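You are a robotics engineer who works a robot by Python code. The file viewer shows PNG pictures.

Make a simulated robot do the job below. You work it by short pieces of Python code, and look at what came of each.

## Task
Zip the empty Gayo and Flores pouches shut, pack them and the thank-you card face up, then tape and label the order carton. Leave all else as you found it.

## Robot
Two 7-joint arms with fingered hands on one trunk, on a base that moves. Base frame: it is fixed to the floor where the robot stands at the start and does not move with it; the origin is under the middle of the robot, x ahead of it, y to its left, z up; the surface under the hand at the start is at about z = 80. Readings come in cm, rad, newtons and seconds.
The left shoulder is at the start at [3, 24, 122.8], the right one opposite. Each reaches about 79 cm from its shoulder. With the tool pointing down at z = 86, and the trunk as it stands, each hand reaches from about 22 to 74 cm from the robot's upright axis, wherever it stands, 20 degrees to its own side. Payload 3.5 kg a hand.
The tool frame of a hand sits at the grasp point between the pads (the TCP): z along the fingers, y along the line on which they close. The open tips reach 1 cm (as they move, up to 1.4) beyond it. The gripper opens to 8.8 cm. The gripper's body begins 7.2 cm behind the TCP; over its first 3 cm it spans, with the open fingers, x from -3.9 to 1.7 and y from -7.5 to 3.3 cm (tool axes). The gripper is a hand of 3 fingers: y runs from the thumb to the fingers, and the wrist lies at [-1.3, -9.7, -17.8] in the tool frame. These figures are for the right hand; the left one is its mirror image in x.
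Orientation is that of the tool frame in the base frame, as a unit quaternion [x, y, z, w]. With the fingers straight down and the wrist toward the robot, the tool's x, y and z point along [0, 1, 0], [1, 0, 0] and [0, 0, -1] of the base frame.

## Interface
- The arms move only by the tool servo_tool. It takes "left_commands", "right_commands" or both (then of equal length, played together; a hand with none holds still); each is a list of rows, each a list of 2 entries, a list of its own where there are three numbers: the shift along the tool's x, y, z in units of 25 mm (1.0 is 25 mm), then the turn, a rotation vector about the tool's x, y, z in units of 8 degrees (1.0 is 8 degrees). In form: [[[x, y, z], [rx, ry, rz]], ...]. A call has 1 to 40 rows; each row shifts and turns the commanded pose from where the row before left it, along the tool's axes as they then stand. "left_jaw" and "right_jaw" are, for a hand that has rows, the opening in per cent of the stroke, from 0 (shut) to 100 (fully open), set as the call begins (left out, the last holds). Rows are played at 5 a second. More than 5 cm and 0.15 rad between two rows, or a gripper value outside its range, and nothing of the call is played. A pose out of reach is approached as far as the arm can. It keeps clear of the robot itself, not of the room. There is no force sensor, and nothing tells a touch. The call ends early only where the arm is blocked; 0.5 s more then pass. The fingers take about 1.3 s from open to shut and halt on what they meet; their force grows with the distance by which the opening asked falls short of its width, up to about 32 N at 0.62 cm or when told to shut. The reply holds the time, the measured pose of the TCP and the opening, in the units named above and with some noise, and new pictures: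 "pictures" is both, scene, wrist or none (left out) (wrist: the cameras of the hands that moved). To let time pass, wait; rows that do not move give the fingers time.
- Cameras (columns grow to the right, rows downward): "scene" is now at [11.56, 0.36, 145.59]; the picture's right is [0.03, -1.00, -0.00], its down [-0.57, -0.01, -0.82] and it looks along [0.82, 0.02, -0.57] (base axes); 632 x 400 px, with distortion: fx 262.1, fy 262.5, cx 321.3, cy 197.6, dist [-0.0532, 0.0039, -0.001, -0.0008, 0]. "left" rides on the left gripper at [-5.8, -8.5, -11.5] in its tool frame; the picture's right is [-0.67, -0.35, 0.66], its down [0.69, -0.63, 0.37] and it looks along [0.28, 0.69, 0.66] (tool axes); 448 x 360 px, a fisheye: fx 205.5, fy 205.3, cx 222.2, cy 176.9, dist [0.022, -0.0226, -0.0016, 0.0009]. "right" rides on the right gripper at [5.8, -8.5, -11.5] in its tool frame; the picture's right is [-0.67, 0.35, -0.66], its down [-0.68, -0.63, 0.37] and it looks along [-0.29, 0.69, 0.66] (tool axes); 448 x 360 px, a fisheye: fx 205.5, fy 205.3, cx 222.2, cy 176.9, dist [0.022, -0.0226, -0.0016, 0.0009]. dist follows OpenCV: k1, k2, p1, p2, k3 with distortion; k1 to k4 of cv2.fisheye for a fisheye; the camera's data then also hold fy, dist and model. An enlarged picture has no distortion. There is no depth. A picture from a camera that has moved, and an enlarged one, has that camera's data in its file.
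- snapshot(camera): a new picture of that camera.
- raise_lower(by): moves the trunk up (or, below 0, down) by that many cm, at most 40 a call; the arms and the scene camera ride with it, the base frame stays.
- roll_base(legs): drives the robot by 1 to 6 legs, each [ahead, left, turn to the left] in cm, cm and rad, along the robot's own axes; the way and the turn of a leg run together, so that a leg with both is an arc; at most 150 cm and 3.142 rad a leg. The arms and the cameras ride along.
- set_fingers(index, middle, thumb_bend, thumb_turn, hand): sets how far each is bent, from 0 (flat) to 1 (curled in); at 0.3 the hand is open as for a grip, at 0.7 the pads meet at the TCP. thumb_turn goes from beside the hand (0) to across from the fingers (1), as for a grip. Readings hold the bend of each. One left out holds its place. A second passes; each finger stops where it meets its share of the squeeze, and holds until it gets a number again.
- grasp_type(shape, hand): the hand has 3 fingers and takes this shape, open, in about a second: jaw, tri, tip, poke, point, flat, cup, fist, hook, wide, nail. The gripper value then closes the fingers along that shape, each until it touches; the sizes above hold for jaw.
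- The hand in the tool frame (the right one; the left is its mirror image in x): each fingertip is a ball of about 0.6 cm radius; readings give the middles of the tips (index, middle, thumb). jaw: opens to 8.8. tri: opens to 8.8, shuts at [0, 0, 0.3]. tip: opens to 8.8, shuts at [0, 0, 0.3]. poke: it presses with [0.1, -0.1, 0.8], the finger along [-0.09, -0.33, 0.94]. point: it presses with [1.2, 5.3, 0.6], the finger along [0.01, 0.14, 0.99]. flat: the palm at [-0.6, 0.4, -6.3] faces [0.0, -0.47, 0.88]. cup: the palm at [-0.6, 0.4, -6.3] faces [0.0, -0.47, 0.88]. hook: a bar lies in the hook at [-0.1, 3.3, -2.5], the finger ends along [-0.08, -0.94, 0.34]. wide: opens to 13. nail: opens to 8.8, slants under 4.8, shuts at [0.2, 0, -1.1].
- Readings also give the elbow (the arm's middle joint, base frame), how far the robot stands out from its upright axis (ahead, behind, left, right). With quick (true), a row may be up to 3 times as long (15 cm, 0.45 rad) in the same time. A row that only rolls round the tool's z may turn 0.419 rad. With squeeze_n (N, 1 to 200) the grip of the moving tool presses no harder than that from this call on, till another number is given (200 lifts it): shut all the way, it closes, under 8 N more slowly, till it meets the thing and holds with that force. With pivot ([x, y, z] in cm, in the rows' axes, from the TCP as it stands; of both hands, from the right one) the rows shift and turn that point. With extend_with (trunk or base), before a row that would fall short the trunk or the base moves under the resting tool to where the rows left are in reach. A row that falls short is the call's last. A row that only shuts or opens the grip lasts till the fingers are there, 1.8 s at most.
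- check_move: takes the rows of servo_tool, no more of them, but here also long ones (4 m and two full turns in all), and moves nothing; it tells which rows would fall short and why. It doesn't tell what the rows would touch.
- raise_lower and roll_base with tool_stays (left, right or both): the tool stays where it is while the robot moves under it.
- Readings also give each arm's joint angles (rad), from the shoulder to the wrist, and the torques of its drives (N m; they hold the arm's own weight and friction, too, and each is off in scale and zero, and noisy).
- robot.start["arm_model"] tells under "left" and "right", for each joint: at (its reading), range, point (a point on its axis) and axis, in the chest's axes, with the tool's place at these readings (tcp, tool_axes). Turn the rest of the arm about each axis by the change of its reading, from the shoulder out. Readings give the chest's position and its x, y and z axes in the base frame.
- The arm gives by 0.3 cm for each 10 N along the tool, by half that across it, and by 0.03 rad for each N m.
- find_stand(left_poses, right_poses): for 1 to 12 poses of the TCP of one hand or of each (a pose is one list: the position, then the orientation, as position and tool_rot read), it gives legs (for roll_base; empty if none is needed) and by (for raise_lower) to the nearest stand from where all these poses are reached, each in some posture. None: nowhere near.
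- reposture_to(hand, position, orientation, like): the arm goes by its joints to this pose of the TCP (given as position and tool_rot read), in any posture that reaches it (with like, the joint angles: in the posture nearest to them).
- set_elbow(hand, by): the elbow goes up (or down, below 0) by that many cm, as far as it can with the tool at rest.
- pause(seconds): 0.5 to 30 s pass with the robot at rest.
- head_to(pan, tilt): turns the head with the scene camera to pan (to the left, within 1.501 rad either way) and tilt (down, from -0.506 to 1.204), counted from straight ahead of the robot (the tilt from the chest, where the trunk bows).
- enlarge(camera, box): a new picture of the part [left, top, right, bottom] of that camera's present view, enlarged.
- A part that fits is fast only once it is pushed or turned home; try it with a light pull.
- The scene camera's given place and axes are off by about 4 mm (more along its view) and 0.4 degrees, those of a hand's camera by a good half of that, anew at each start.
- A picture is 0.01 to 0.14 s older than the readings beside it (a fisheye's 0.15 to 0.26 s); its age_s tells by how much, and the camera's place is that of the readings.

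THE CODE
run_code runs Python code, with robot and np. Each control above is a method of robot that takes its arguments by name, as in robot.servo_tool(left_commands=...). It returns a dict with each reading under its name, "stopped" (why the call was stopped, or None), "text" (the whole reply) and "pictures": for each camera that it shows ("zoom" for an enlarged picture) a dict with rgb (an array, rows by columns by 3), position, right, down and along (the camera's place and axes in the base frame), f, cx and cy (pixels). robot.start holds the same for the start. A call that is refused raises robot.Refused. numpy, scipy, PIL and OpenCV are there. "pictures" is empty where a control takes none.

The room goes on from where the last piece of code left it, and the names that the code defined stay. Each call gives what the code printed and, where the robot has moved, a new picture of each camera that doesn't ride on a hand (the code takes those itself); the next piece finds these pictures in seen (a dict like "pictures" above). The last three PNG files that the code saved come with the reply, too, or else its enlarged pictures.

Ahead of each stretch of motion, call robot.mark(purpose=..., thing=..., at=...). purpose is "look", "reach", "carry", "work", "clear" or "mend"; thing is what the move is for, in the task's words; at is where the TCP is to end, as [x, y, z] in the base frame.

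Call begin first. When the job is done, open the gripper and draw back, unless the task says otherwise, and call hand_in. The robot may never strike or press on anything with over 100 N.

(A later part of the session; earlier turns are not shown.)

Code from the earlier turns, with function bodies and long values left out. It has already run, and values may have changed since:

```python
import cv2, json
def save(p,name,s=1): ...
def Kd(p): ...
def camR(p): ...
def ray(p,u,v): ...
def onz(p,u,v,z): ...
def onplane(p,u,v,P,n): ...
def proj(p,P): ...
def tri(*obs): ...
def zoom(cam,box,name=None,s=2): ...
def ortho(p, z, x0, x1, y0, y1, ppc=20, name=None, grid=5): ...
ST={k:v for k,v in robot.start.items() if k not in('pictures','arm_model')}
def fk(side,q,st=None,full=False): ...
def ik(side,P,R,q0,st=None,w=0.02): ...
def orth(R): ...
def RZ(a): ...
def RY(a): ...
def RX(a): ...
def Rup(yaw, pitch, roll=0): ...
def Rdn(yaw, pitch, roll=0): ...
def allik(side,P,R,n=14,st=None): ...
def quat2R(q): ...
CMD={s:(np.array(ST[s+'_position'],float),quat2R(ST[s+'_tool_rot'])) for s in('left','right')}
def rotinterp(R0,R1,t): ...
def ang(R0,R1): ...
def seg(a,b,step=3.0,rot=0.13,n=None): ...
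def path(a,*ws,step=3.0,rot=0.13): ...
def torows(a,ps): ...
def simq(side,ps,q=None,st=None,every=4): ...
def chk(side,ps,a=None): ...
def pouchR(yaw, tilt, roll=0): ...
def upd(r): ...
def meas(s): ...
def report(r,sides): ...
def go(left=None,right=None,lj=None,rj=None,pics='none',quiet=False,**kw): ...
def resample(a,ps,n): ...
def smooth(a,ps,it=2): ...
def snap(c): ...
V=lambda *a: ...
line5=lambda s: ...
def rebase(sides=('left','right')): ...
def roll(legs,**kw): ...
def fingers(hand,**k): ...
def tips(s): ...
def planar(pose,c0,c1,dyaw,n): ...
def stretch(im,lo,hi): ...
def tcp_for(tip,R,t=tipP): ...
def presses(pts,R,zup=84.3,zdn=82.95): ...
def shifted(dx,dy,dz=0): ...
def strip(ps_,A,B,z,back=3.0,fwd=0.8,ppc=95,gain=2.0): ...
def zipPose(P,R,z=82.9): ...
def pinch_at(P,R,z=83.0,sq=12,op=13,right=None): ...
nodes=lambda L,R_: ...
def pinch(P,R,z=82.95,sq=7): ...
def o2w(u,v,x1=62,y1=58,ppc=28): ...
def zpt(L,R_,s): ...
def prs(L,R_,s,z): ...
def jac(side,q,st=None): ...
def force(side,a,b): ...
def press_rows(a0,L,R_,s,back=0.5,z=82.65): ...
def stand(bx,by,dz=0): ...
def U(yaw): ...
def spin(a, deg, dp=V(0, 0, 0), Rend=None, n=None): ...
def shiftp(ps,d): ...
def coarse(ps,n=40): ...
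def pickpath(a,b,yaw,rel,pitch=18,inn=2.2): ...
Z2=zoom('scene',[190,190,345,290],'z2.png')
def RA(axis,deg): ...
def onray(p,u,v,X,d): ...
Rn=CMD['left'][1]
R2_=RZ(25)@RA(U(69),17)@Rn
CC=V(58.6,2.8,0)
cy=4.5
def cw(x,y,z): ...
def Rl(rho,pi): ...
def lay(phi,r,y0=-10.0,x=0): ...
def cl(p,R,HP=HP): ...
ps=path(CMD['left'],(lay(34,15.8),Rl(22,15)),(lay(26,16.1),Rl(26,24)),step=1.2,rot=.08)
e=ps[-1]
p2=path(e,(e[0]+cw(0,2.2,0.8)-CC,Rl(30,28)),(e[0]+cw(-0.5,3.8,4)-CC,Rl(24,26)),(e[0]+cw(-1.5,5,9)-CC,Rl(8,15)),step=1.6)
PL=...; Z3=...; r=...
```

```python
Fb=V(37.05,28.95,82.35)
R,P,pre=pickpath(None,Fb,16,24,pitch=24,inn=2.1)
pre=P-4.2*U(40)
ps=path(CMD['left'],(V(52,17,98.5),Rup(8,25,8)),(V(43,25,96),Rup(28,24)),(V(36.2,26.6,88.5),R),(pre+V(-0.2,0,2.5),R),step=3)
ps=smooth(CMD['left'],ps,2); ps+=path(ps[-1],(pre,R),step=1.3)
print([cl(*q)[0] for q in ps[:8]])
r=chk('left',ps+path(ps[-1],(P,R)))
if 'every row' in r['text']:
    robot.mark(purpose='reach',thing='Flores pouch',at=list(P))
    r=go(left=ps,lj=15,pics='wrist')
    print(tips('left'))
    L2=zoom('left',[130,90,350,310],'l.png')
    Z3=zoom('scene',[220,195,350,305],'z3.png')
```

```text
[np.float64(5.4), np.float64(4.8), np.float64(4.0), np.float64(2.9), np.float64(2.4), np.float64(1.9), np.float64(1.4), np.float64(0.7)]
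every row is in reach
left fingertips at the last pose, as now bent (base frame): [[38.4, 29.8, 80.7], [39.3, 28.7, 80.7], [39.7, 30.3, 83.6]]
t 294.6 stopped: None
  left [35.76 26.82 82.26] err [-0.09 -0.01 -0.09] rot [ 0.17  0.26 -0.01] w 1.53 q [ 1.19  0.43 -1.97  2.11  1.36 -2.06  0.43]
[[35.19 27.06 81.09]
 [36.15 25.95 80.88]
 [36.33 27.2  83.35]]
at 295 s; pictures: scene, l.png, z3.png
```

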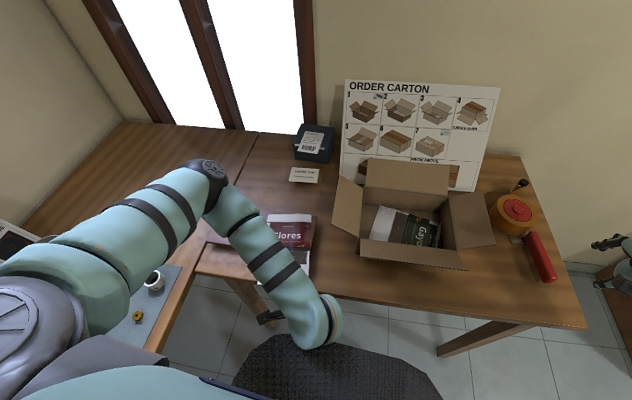

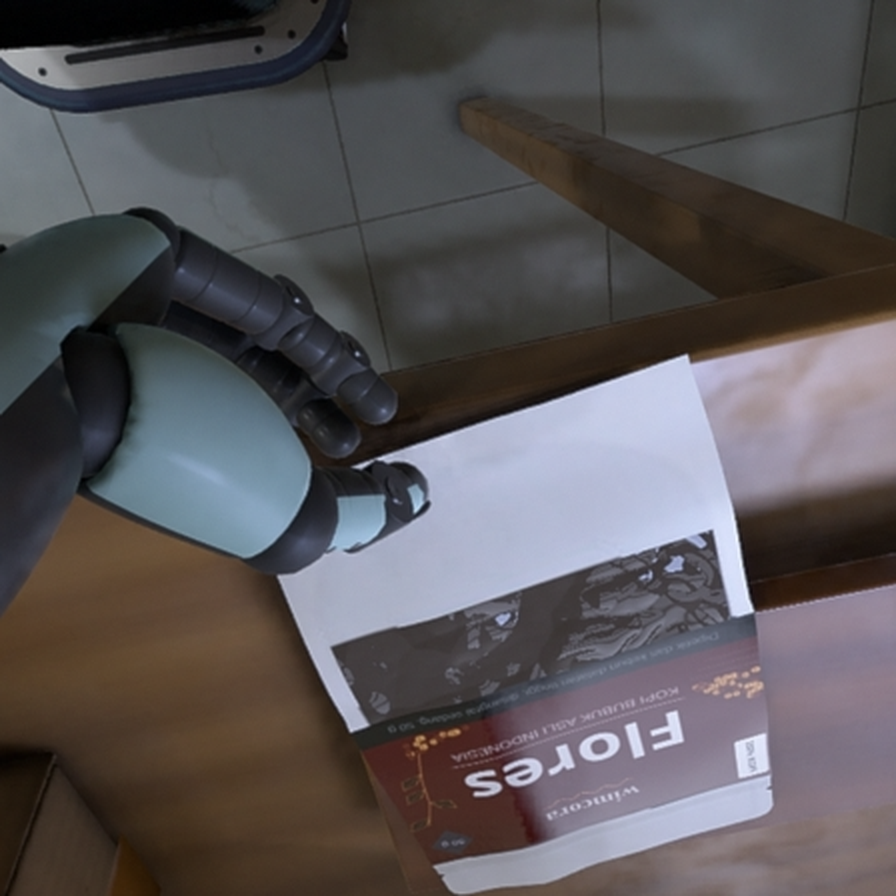

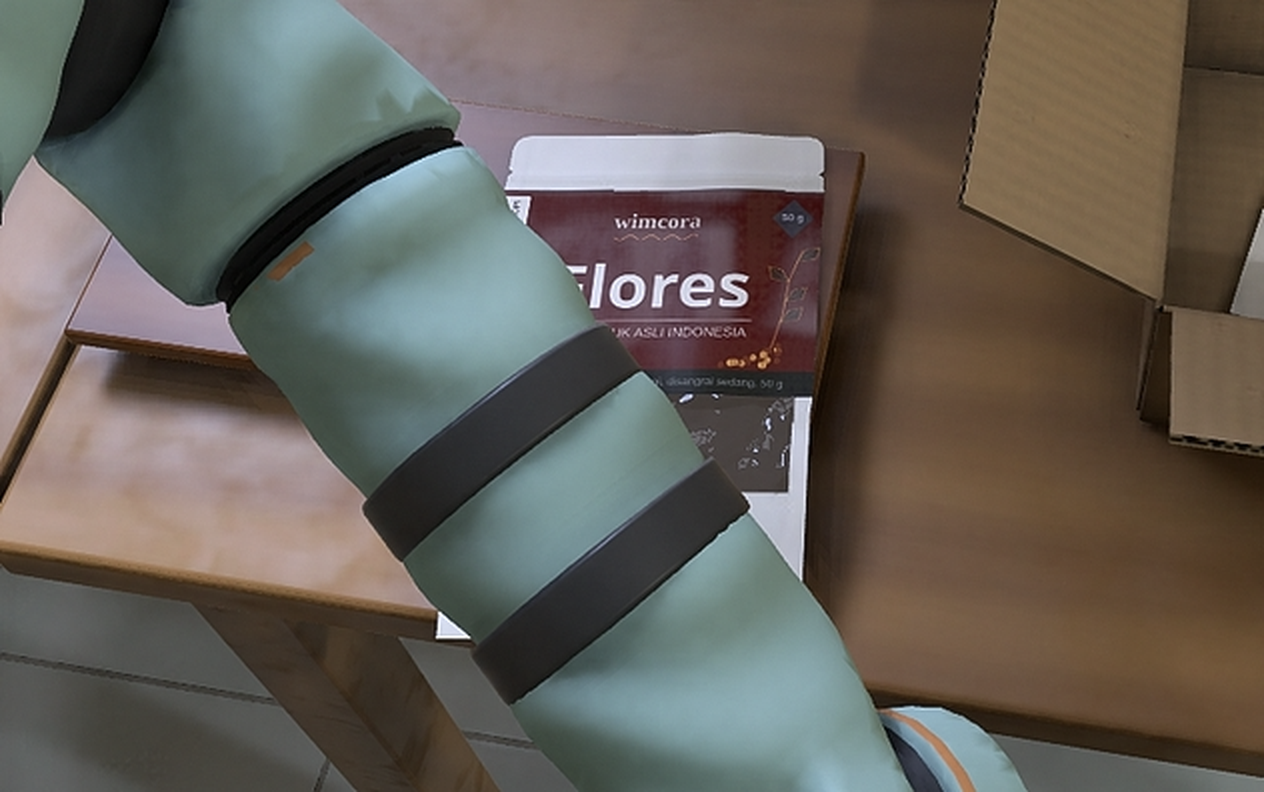

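```python
c,e_=tri((L2,688,354),(Z3,436,639)); print(c,e_)
if abs(c[2]-82.0)<0.45:
    P=V(39.05,29.5,83.0)
    ps=path(CMD['left'],(V(37.2,27.95,82.4),R),(P,R),step=0.9)
    r=go(left=ps); print(tips('left'))
    r=go(left=[CMD['left']],lj=0,squeeze_n=3,pics='wrist')
    save(r['pictures']['left'],'l0.png',2)
    ps=path(CMD['left'],(V(40,30,86.5),Rup(40,20),1.5),(V(44,31.5,95),Rup(32,14)),(V(50,31,104),Rup(15,10)),(V(55,26,109),Rup(0,10)),step=2.6,rot=.1)
    ps=smooth(CMD['left'],ps,2)
    r=chk('left',ps)
    if 'every row' in r['text']:
        robot.mark(purpose='carry',thing='Flores pouch',at=[58.3,7.5,87.5])
        r=go(left=ps,pics='both')
        L2=zoom('left',[110,100,370,350],'l.png')
        Z3=zoom('scene',[230,80,430,240],'z3.png'); print(tips('left'),ST['left_bend'])
```

```text
[35.43 35.3  80.68] 0.02
at 295 s; pictures: none, as the robot has not moved
```

```python
print(L2['position'],Z3['position'])
for z in(80.7,81.2,81.7,82.2):
    a_=onz(L2,688,354,z); print(z,a_,onz(Z3,436,639,z),onz(L2,277,575,z),onz(Z2,962,711,z),onz(PL,317/2,97/2,z))
L4=zoom('left',[215,150,315,250],'l.png')
Z4=zoom('scene',[245,265,285,295],'z4.png')
print(tri((L2,713,531),(Z2,595,561)),tri((L2,331,646),(Z2,943,551)),tri((L2,277,575),(Z2,962,711)),tri((PL,317/2,97/2),(Z2,962,711)),tri((L2,688,354),(Z2,565,726)))
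```

```text
[26.72 26.87 94.78] [ 18.05  13.74 143.2 ]
80.7 [35.43 35.27 80.7 ] [35.41 35.32 80.7 ] [41.03 23.3  80.7 ] [39.18 23.4  80.7 ] [37.51 23.14 80.7 ]
81.2 [35.12 34.97 81.2 ] [35.27 35.15 81.2 ] [40.52 23.43 81.2 ] [39.   23.32 81.2 ] [37.75 23.03 81.2 ]
81.7 [34.81 34.67 81.7 ] [35.13 34.97 81.7 ] [40.01 23.56 81.7 ] [38.83 23.24 81.7 ] [37.99 22.91 81.7 ]
82.2 [34.5  34.38 82.2 ] [34.99 34.8  82.2 ] [39.5  23.68 82.2 ] [38.66 23.17 82.2 ] [38.23 22.8  82.2 ]
(array([40.73, 36.03, 81.68]), np.float64(0.08)) (array([43.55, 24.92, 81.64]), np.float64(0.4)) (array([38.78, 23.47, 82.59]), np.float64(0.42)) (array([38.46, 22.89, 82.69]), np.float64(0.2)) (array([35.85, 35.55, 80.1 ]), np.float64(0.09))
at 295 s; pictures: l.png, z4.png
```

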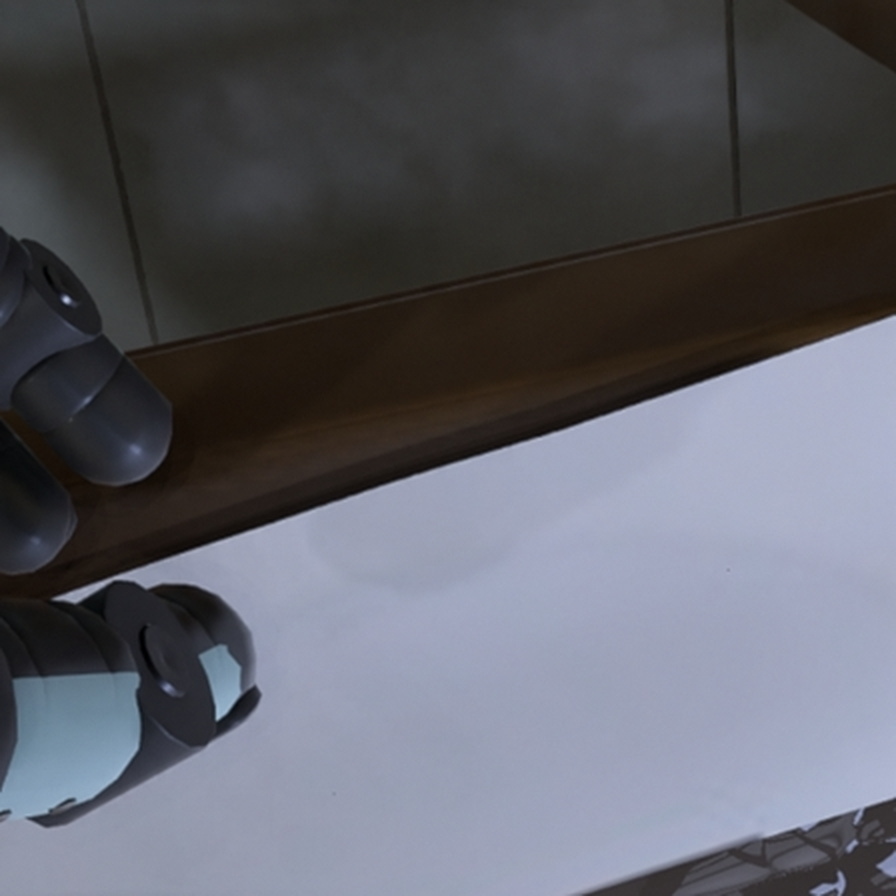

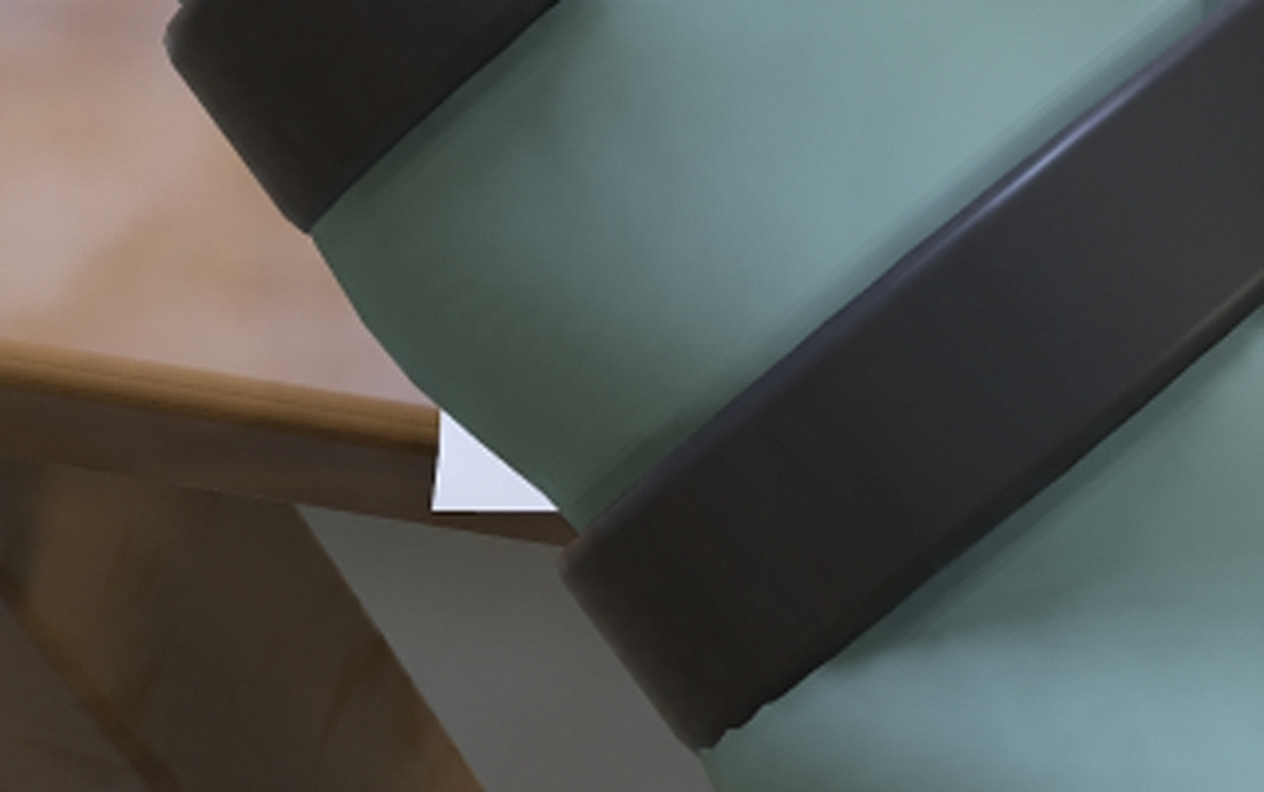

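```python
def rd(p,u,v):
    d=ray(p,u,v); d=d[1] if isinstance(d,tuple) else d; return np.array(d)/np.linalg.norm(d)
def cutplane(p,uv1,uv2,q,uv):
    n=np.cross(rd(p,*uv1),rd(p,*uv2)); o=np.array(q['position']); d=rd(q,*uv); t=n@(np.array(p['position'])-o)/(n@d); return o+t*d
for uv in((317,97),(330,62),(345,28)):
    print(cutplane(L2,(688,354),(400,451),PL,(uv[0]/2,uv[1]/2)))
Lc=zoom('left',[140,110,330,300]); 
im=PL['rgb'][0:80,140:230]; save(cv2.resize(im,None,fx=8,fy=8,interpolation=cv2.INTER_CUBIC),'c.png')
Zt=zoom('scene',[225,255,325,305],'z4.png')
```

```text
[37.76 23.02 81.22]
[36.88 25.93 81.54]
[35.99 29.04 81.79]
at 295 s; pictures: c.png, z4.png
```

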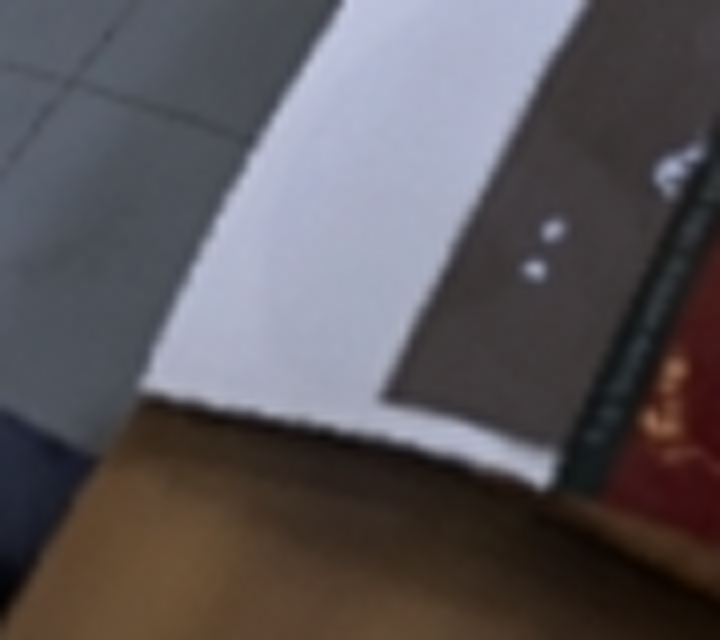

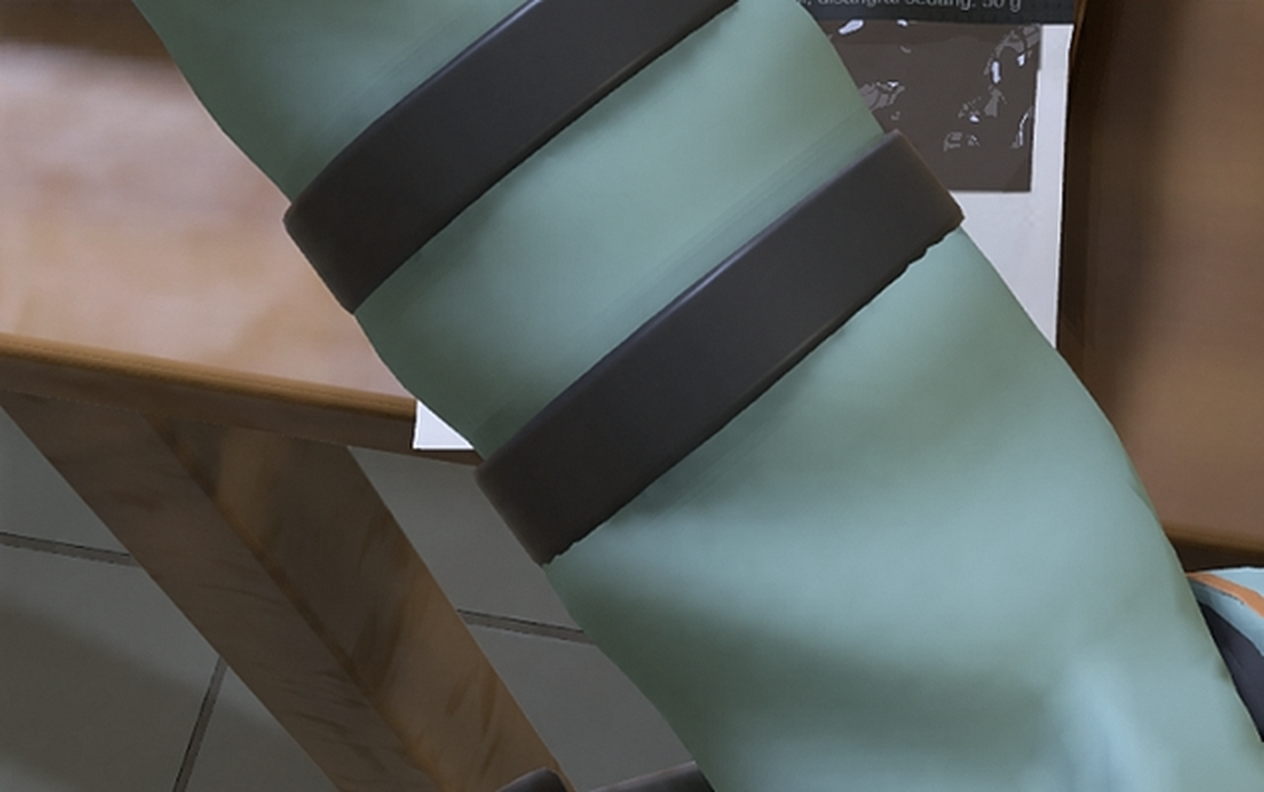

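```python
cL=tri((L2,688,354),(Zt,414,449))[0]; print(cL)
n1=np.cross(rd(L2,688,354),rd(L2,400,451)); n2=np.cross(rd(Zt,1070,60),rd(Zt,1056,345)); n3=np.cross(rd(L2,350,728),rd(L2,279,578))
o1=np.array(L2['position']); o2=np.array(Zt['position'])
for z in(80.6,81,81.4,81.8,82.2):
    A=np.array([n1,n2,[0,0,1]]); X=np.linalg.solve(A,[n1@o1,n2@o2,z]); print(X,round(np.linalg.norm(X-cL),2),round((X-o1)@n3/np.linalg.norm(n3),2))
print(np.linalg.solve(np.array([n1,n2,n3]),[n1@o1,n2@o2,n3@o1]))
print('winR',tri((L2,331,646),(Zt,1031,191)),'bandR',tri((L2,350,733),(Zt,1074,24)))
print(proj(L2,tips('left')))
```

```text
[35.44 35.3  80.67]
[38.18 23.27 80.6 ] 12.34 0.38
[37.9  23.17 81.  ] 12.38 0.18
[37.62 23.07 81.4 ] 12.44 -0.02
[37.34 22.98 81.8 ] 12.52 -0.22
[37.06 22.88 82.2 ] 12.62 -0.42
[37.65 23.08 81.36]
winR (array([42.74, 24.79, 82.11]), np.float64(0.13)) bandR (array([46.26, 24.86, 82.48]), np.float64(0.15))
[[378.03 399.56]
 [340.53 432.06]
 [398.78 491.63]]
at 295 s; pictures: none, as the robot has not moved
```

```python
tm=np.array(ST['left_fingertips'][1]); print(tm)
mp=lambda x,y,z:(V(x,y,z)-R@tm,R)
ps=path(CMD['left'],mp(35.55,28.3,80.35),mp(35.75,29.9,80.1),step=1.3)
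ps+=path(ps[-1],mp(36.25,29.95,80.6),mp(36.9,29.9,81.0),step=0.45)
ps+=path(ps[-1],mp(39.2,29.3,81.65),step=0.8)
r=chk('left',ps)
if 'every row' in r['text']:
    r=go(left=ps,pics='wrist'); print(tips('left'))
    L2=zoom('left',[130,90,350,310],'l.png')
    Z3=zoom('scene',[220,195,350,305],'z3.png')
```

```text
[0.92 1.36 0.32]
every row is in reach
left fingertips at the last pose, as now bent (base frame): [[38.2, 30.6, 81.7], [39.2, 29.4, 81.6], [39.3, 30.8, 84.1]]
t 297.5 stopped: None
  left [38.77 30.24 83.01] err [-0.04  0.07 -0.01] rot [ 0.17  0.26 -0.01] w 1.42 q [ 1.22  0.58 -1.96  2.14  1.27 -1.95  0.28]
[[38.31 30.5  81.69]
 [39.2  29.47 81.61]
 [39.34 30.62 84.1 ]]
at 298 s; pictures: scene, l.png, z3.png
```

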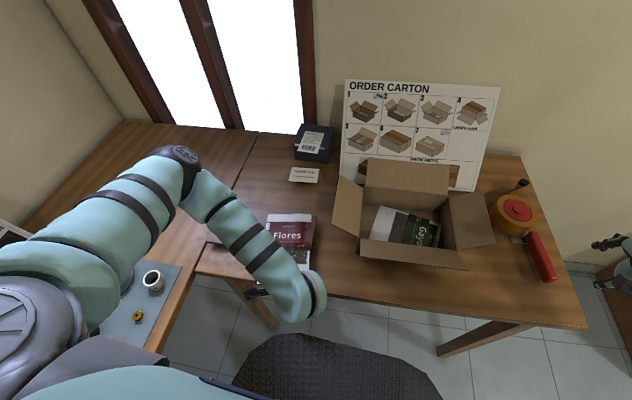

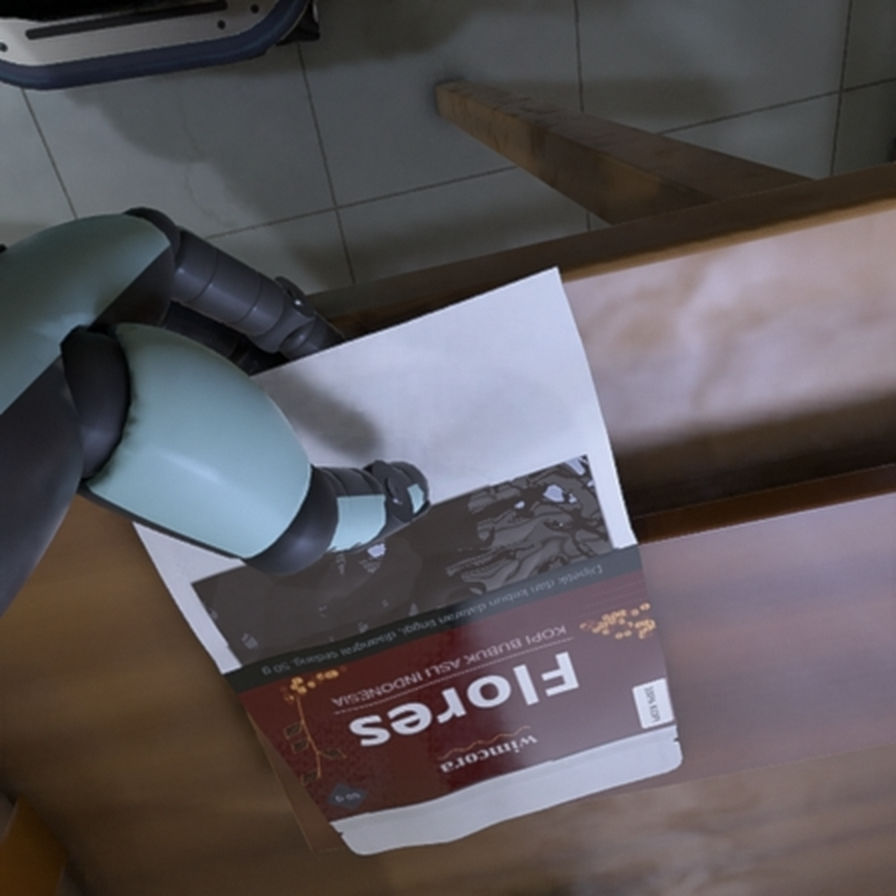

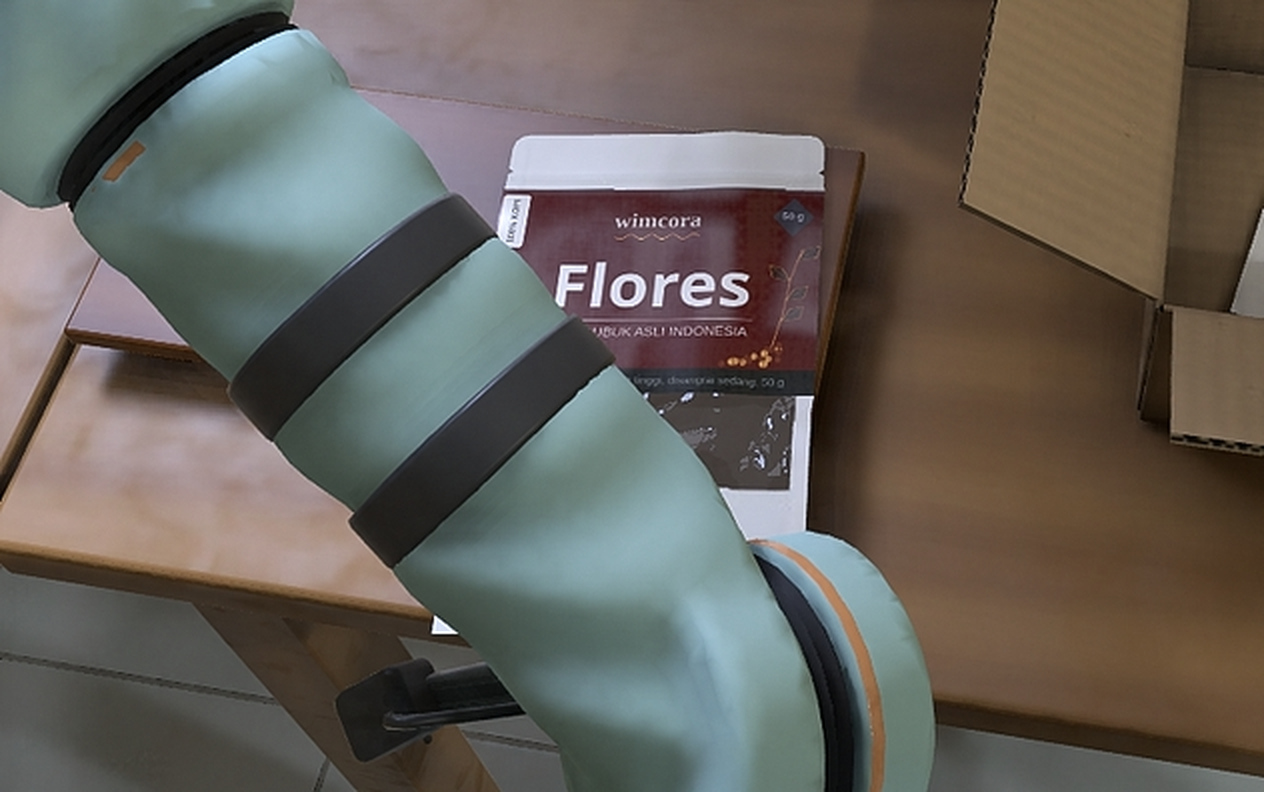

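```python
ps=path(CMD['left'],(V(39.8,30.6,86.5),Rup(40,20),1.5),(V(44,32,95),Rup(32,14)),(V(50.5,32,104),Rup(15,10)),(V(55.5,27,109),Rup(0,10)),step=2.6,rot=.1)
ps=smooth(CMD['left'],ps,2)
r=chk('left',ps)
if 'every row' in r['text']:
    r=go(left=[CMD['left']],lj=0,squeeze_n=3,pics='wrist')
    save(r['pictures']['left'],'l0.png',2)
    robot.mark(purpose='carry',thing='Flores pouch',at=[58.3,7.5,87.5])
    r=go(left=ps,pics='both')
    L2=zoom('left',[110,100,370,350],'l.png')
    Z3=zoom('scene',[230,70,430,230],'z3.png'); print(tips('left'),ST['left_bend'])
```

```text
every row is in reach
left fingertips at the last pose, as now bent (base frame): [[55.6, 27.7, 107.5], [55.6, 26.3, 107.6], [55.8, 27.2, 110.1]]
t 298.7 stopped: None
  left [38.77 30.25 83.  ] err [-0.04  0.08 -0.02] rot [ 0.17  0.26 -0.01] w 0.0 q [ 1.22  0.58 -1.96  2.14  1.27 -1.95  0.28]
t 302.5 stopped: None
  left [ 55.29  27.17 109.04] err [-0.21  0.17  0.04] rot [-0.07  0.15 -0.17] w 0.0 q [ 1.7   1.08 -1.65  2.34  1.26 -1.57 -0.85]
[[ 55.54  27.69 108.92]
 [ 55.71  26.26 108.79]
 [ 55.79  26.97 110.01]] [0.7, 0.71, 0.7, 1.0]
at 303 s; pictures: scene, l0.png, l.png, z3.png
```

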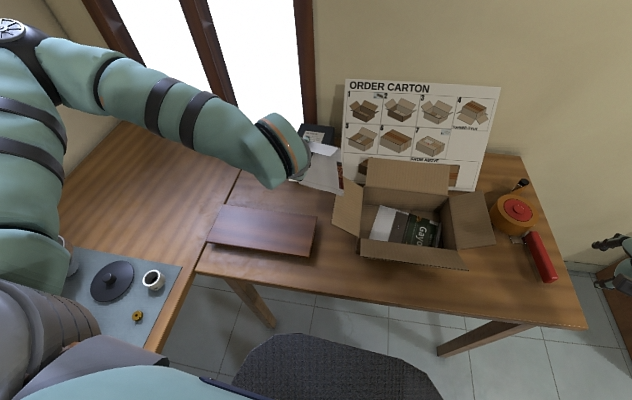

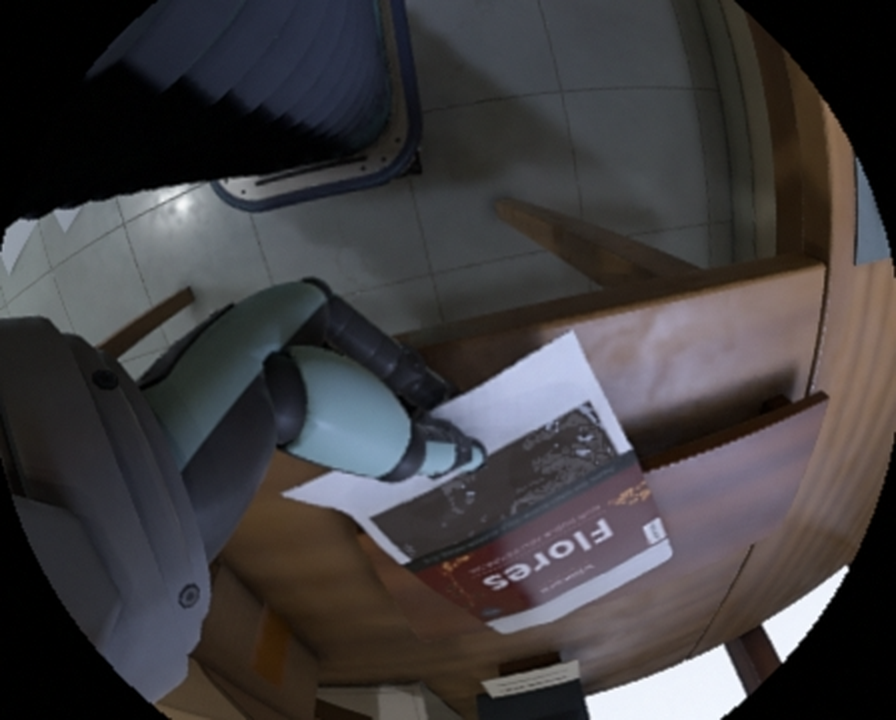

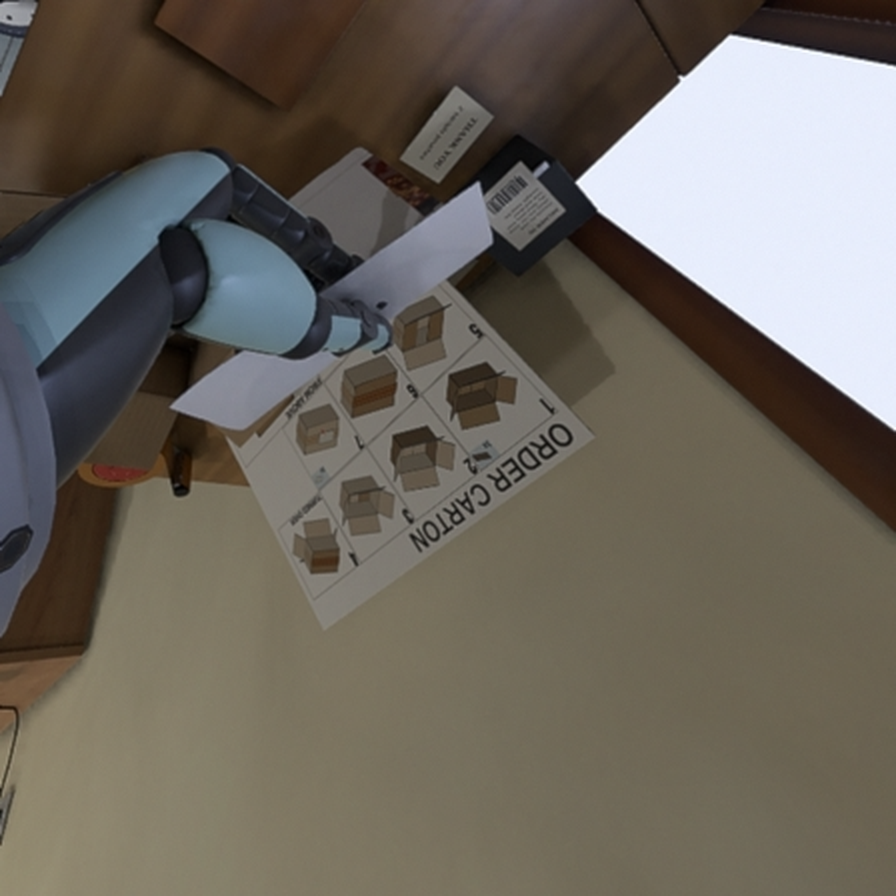

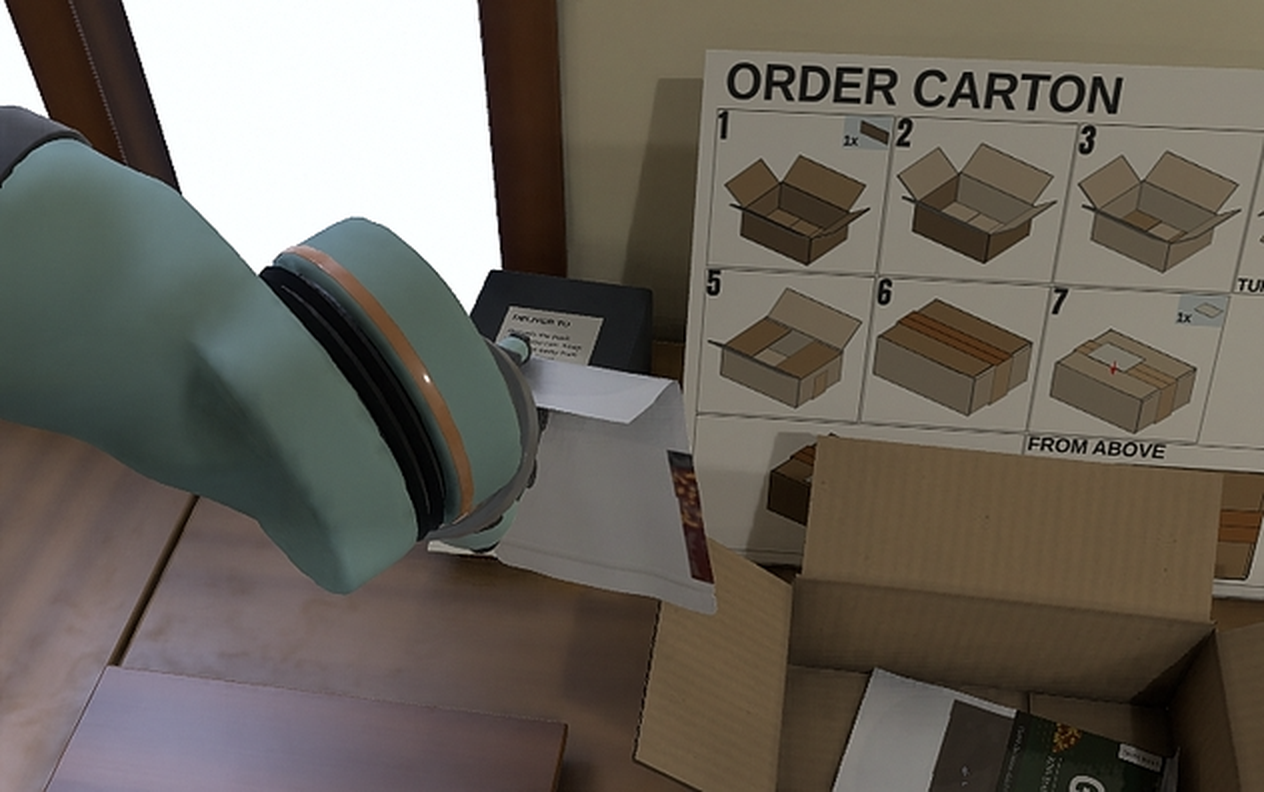

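```python
cR,e1=tri((L2,169,408),(Z3,628,423)); fR,e2=tri((L2,238,432),(Z3,672,380)); print(cR,e1,fR,e2)
cLs=onray(L2,478,184,cR,11.9); print(cLs)
zR=onray(Z3,715,612,fR,16.2); print(zR)
cands=cLs[0]; p0=meas('left')[0]
cLf=min(cands,key=lambda X:np.linalg.norm((X+cR)/2-p0))
d=cLf-cR; yawP=np.degrees(np.arctan2(d[1],d[0]))-90; tilt=np.degrees(np.arcsin(d[2]/np.linalg.norm(d))); print(yawP,tilt,(cLf+cR)/2-p0)
R0=CMD['left'][1]
R1=RZ(-85.5-yawP)@RA(U(yawP),-tilt)@R0
ps=path(CMD['left'],(V(58,19,111),rotinterp(R0,R1,.4)),(V(58.6,8,110.5),rotinterp(R0,R1,.85)),(cw(0,-1.5,107),R1),(cw(0,-2.5,104),R1,1.5),step=2.4,rot=.09)
ps=smooth(CMD['left'],ps,3)
r=chk('left',ps); simq('left',ps,every=5)
if 'every row' in r['text'] and abs(tilt)<25 and abs(yawP+10)<30:
    r=go(left=ps,pics='both')
    Z3=zoom('scene',[340,130,500,280],'z3.png')
    L2=zoom('left',[110,100,370,350],'l.png')
    R3=zoom('right',[15,0,135,120],'r.png'); print(tips('left'),ST['left_bend'])
```

```text
[ 51.4   21.45 111.03] 0.36 [ 54.66  20.44 110.52] 0.33
([array([ 50.61,  33.01, 113.72]), array([ 54.1 ,  32.97, 109.79])], np.float64(6.89055695530935))
([array([ 39.98,  16.25, 115.95]), array([57.11, 18.17, 94.67])], np.float64(187.46801870985792))
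-13.19509446364701 -5.963925905074896 [-2.54  0.04  1.37]
every row is in reach
left fingertips at the last pose, as now bent (base frame): [[59.3, 0.3, 103.9], [58.0, -0.3, 103.4], [58.3, -0.2, 104.6]]
0 [ 55.92  25.67 109.33] [ 1.69  1.08 -1.63  2.32  1.23 -1.5  -0.96] 0.0
5 [ 57.84  18.89 110.81] [ 1.68  1.05 -1.57  2.21  1.15 -1.13 -1.51] 0.0
10 [ 58.43  11.14 110.63] [ 1.69  0.94 -1.58  2.02  1.24 -0.79 -2.09] 0.0
15 [ 58.69   3.15 107.86] [ 1.68  0.71 -1.61  1.76  1.48 -0.59 -2.65] 0.0
19 [ 58.8    0.31 104.  ] [ 1.62  0.59 -1.62  1.64  1.46 -0.55 -2.74] 0.0
t 311.8 stopped: None
  left [ 58.65   0.36 103.71] err [-0.15  0.05 -0.29] rot [0.12 0.17 0.28] w 0.0 q [ 1.62  0.6  -1.63  1.65  1.44 -0.54 -2.71]
[[ 59.14   0.24 103.86]
 [ 57.89  -0.4  103.34]
 [ 58.36  -0.35 104.72]] [0.71, 0.71, 0.7, 1.0]
at 313 s; pictures: scene, z3.png, l.png, r.png
```

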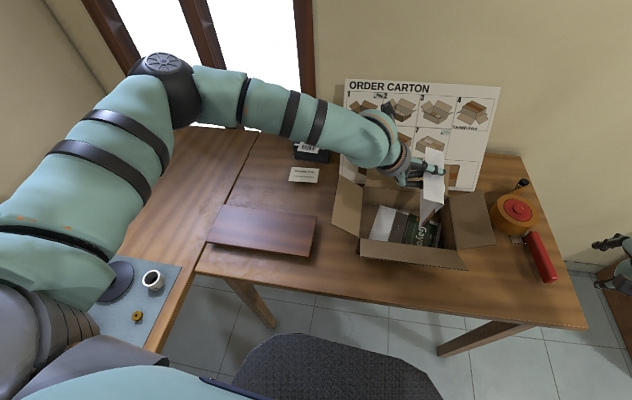

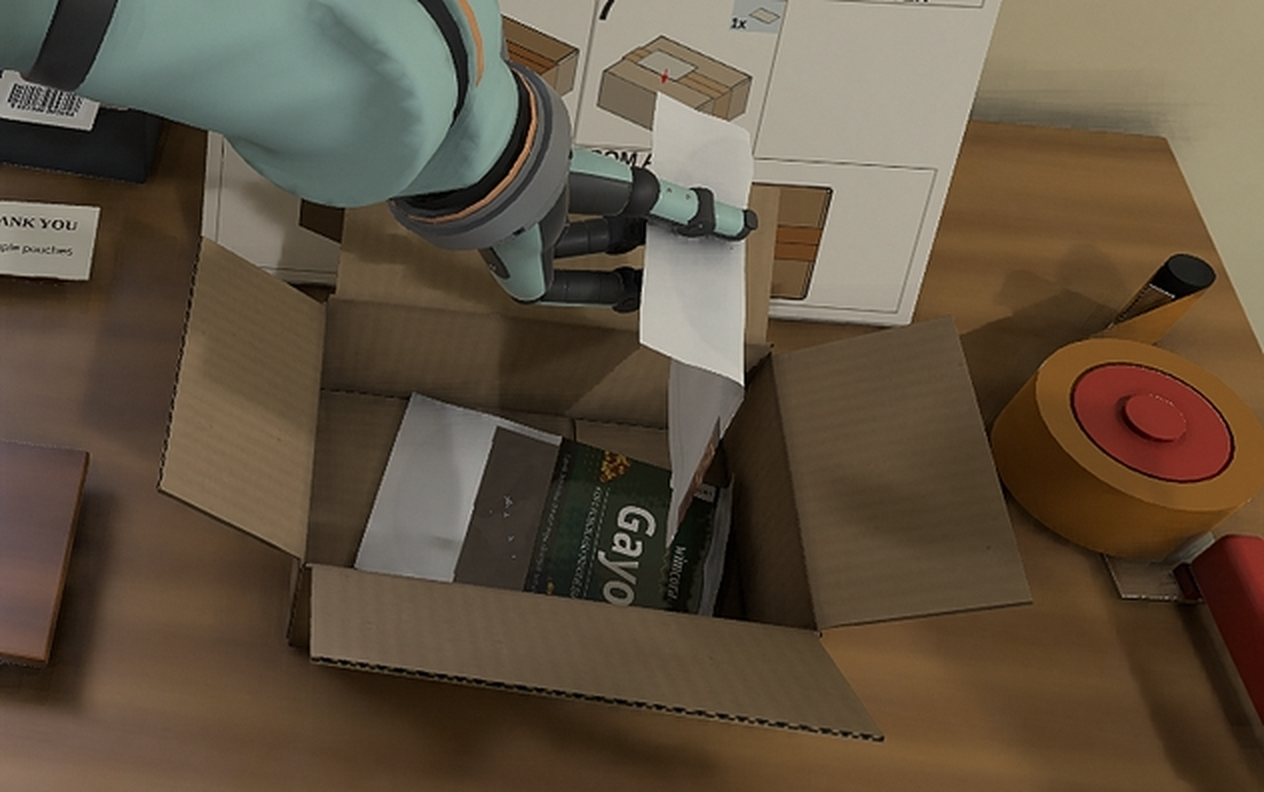

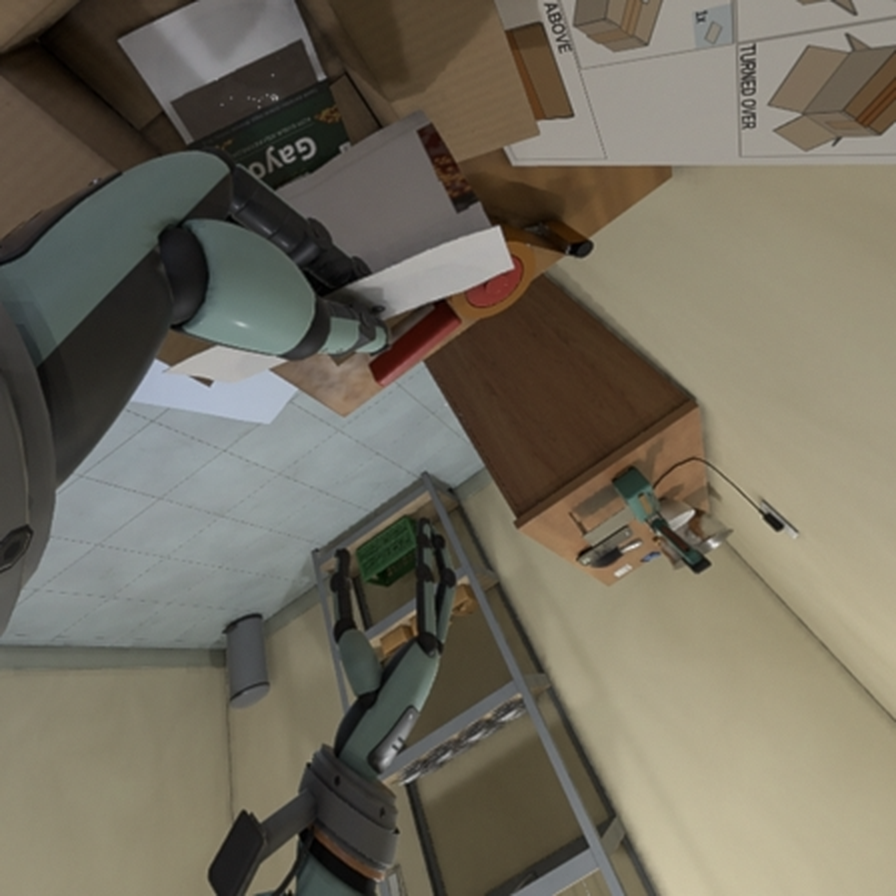

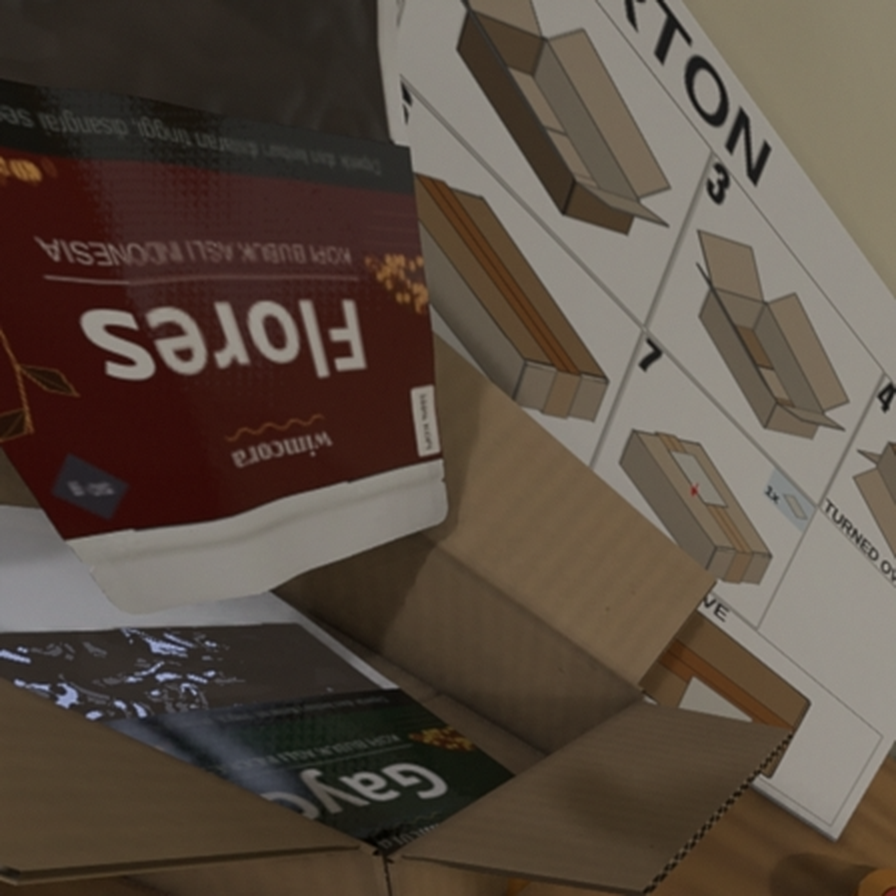

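```python
def loc(X): d=X-CC; return np.round([d@U(cy),d@U(cy+90),X[2]],2)
for n,A_,B_ in (('botFar',(L2,499,225),(Z3,657,92)),('foldFar',(L2,514,268),(Z3,750,131)),('botNear',(L2,167,370),(Z3,640,342)),('zipNear',(R3,125,612),(Z3,667,548)),('zipFar',(R3,447,525),(L2,421,111))):
    X,e=tri(A_,B_); print(n,loc(X),e)
print(loc(meas('left')[0]))
Rh=CMD['left'][1]; print(np.degrees(np.arctan2(Rh[1,2],Rh[0,2])),np.degrees(np.arcsin(-Rh[2,2])),Rh[:,0])
```

```text
botFar [  4.61   0.25 107.04] 0.03
foldFar [  4.93  -3.94 105.26] 0.02
botNear [ -6.24   0.98 104.3 ] 0.13
zipNear [-5.58 -4.47 90.  ] 0.14
zipFar [ 7.99 -4.05 90.57] 0.77
[ -0.14  -2.44 103.71]
-71.3556253832742 8.589324663664678 [-0.95 -0.3  -0.1 ]
at 313 s; pictures: none, as the robot has not moved
```

```python
Rb=RA(U(cy+90),4)@Rh
def Rl(rho): return RA(U(cy),rho)@Rb
def lay(phi,r,y0=-8.6,x=-0.2): return cw(x,y0+r*np.cos(np.radians(phi)),81.0+r*np.sin(np.radians(phi)))
ps=path(CMD['left'],(cw(-0.2,-5.6,100),rotinterp(Rh,Rb,.7)),(cw(-0.2,-6.6,96.5),Rb),(lay(80,13.9),Rl(1)),step=1.4)
ps+=path(ps[-1],*[(lay(ph,r_),Rl(rho)) for ph,r_,rho in((68,14.1,5),(56,14.5,13),(44,15.0,23),(33,15.4,33),(23,15.6,42))],step=1.6,rot=.1)
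ps=smooth(CMD['left'],ps,1)
e=ps[-1]
p2=path(e,(e[0]+cw(0,1.8,1.4)-CC,Rl(46)),(e[0]+cw(-0.3,4.0,4.5)-CC,Rl(44)),(e[0]+cw(-0.5,6,10)-CC,RZ(12)@Rl(32)),step=1.6)
print([float(cl(*q)[0]) for q in ps[-8:]]); print([float(cl(*q)[0]) for q in p2])
r=chk('left',ps+p2); simq('left',ps+p2,every=5)
if 'every row' in r['text'] and min(cl(*q)[0] for q in ps+p2)>0.3:
    r=go(left=ps,pics='both')
    Z3=zoom('scene',[340,160,480,280],'z3.png')
    save(r['pictures']['left'],'l.png',2); PL=r['pictures']['left']
```

```text
[5.4, 5.3, 4.8, 4.0, 2.9, 1.8, 0.9, -0.1]
[-0.1, 0.2, 0.5, 0.9, 1.3, 2.0, 2.6, 3.2, 3.8]
every row is in reach
left fingertips at the last pose, as now bent (base frame): [[57.5, 14.7, 97.1], [56.2, 14.1, 96.3], [56.7, 13.6, 97.3]]
0 [ 58.81  -0.47 103.  ] [ 1.61  0.56 -1.64  1.61  1.45 -0.53 -2.74] 0.0
5 [58.89 -3.46 97.67] [ 1.53  0.41 -1.65  1.43  1.5  -0.48 -2.83] 0.0
10 [58.66 -0.53 94.02] [ 1.51  0.43 -1.71  1.43  1.51 -0.52 -2.85] 0.0
15 [58.15  6.03 90.4 ] [ 1.62  0.42 -1.85  1.45  1.69 -0.85 -2.8 ] 0.0
20 [57.81 10.32 88.5 ] [ 1.69  0.34 -1.96  1.39  1.87 -1.11 -2.76] 0.0
25 [57.16 13.48 94.35] [ 1.78  0.57 -1.93  1.67  1.8  -1.02 -2.63] 0.0
27 [56.98 14.47 97.1 ] [ 1.81  0.68 -1.92  1.78  1.74 -0.95 -2.5 ] 0.0
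at 316 s; pictures: scene
```

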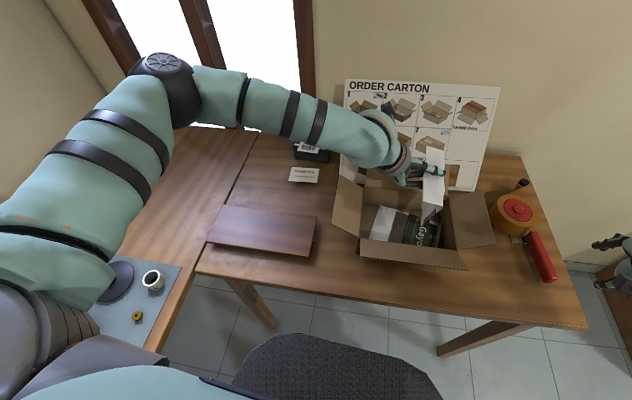

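```python
ps=path(CMD['left'],(cw(-0.2,-5.6,100),rotinterp(Rh,Rb,.7)),(cw(-0.2,-6.6,96.5),Rb),(lay(80,13.9),Rl(1)),step=1.4)
ps+=path(ps[-1],*[(lay(ph,r_),Rl(rho)) for ph,r_,rho in((68,14.1,6),(56,14.5,16),(45,15.0,27),(35,15.4,38),(27,15.6,48))],step=1.6,rot=.1)
ps=smooth(CMD['left'],ps,1)
e=ps[-1]
p2=path(e,(e[0]+cw(0,1.8,1.4)-CC,Rl(52)),(e[0]+cw(-0.3,4.0,4.5)-CC,Rl(48)),(e[0]+cw(-0.5,6,10)-CC,RZ(12)@Rl(32)),step=1.6)
print([float(cl(*q)[0]) for q in ps[-8:]]); print([float(cl(*q)[0]) for q in p2])
r=chk('left',ps+p2)
if 'every row' in r['text'] and min(cl(*q)[0] for q in ps+p2)>0.3:
    r=go(left=ps,pics='both')
    Z3=zoom('scene',[340,160,480,280],'z3.png')
    save(r['pictures']['left'],'l.png',2); PL=r['pictures']['left']
```

```text
[5.6, 5.6, 5.3, 4.6, 3.6, 2.7, 2.0, 1.3]
[1.5, 1.6, 2.0, 2.3, 2.7, 3.3, 3.9, 4.4, 4.9]
every row is in reach
left fingertips at the last pose, as now bent (base frame): [[57.5, 14.2, 98.0], [56.2, 13.6, 97.3], [56.9, 13.2, 98.3]]
t 324.4 stopped: None
  left [57.92  8.27 87.94] err [-0.06  0.2  -0.14] rot [ 0.36 -0.01  0.11] w 0.0 q [ 1.68  0.24 -1.94  1.28  1.92 -1.19 -2.76]
at 325 s; pictures: scene, z3.png, l.png
```

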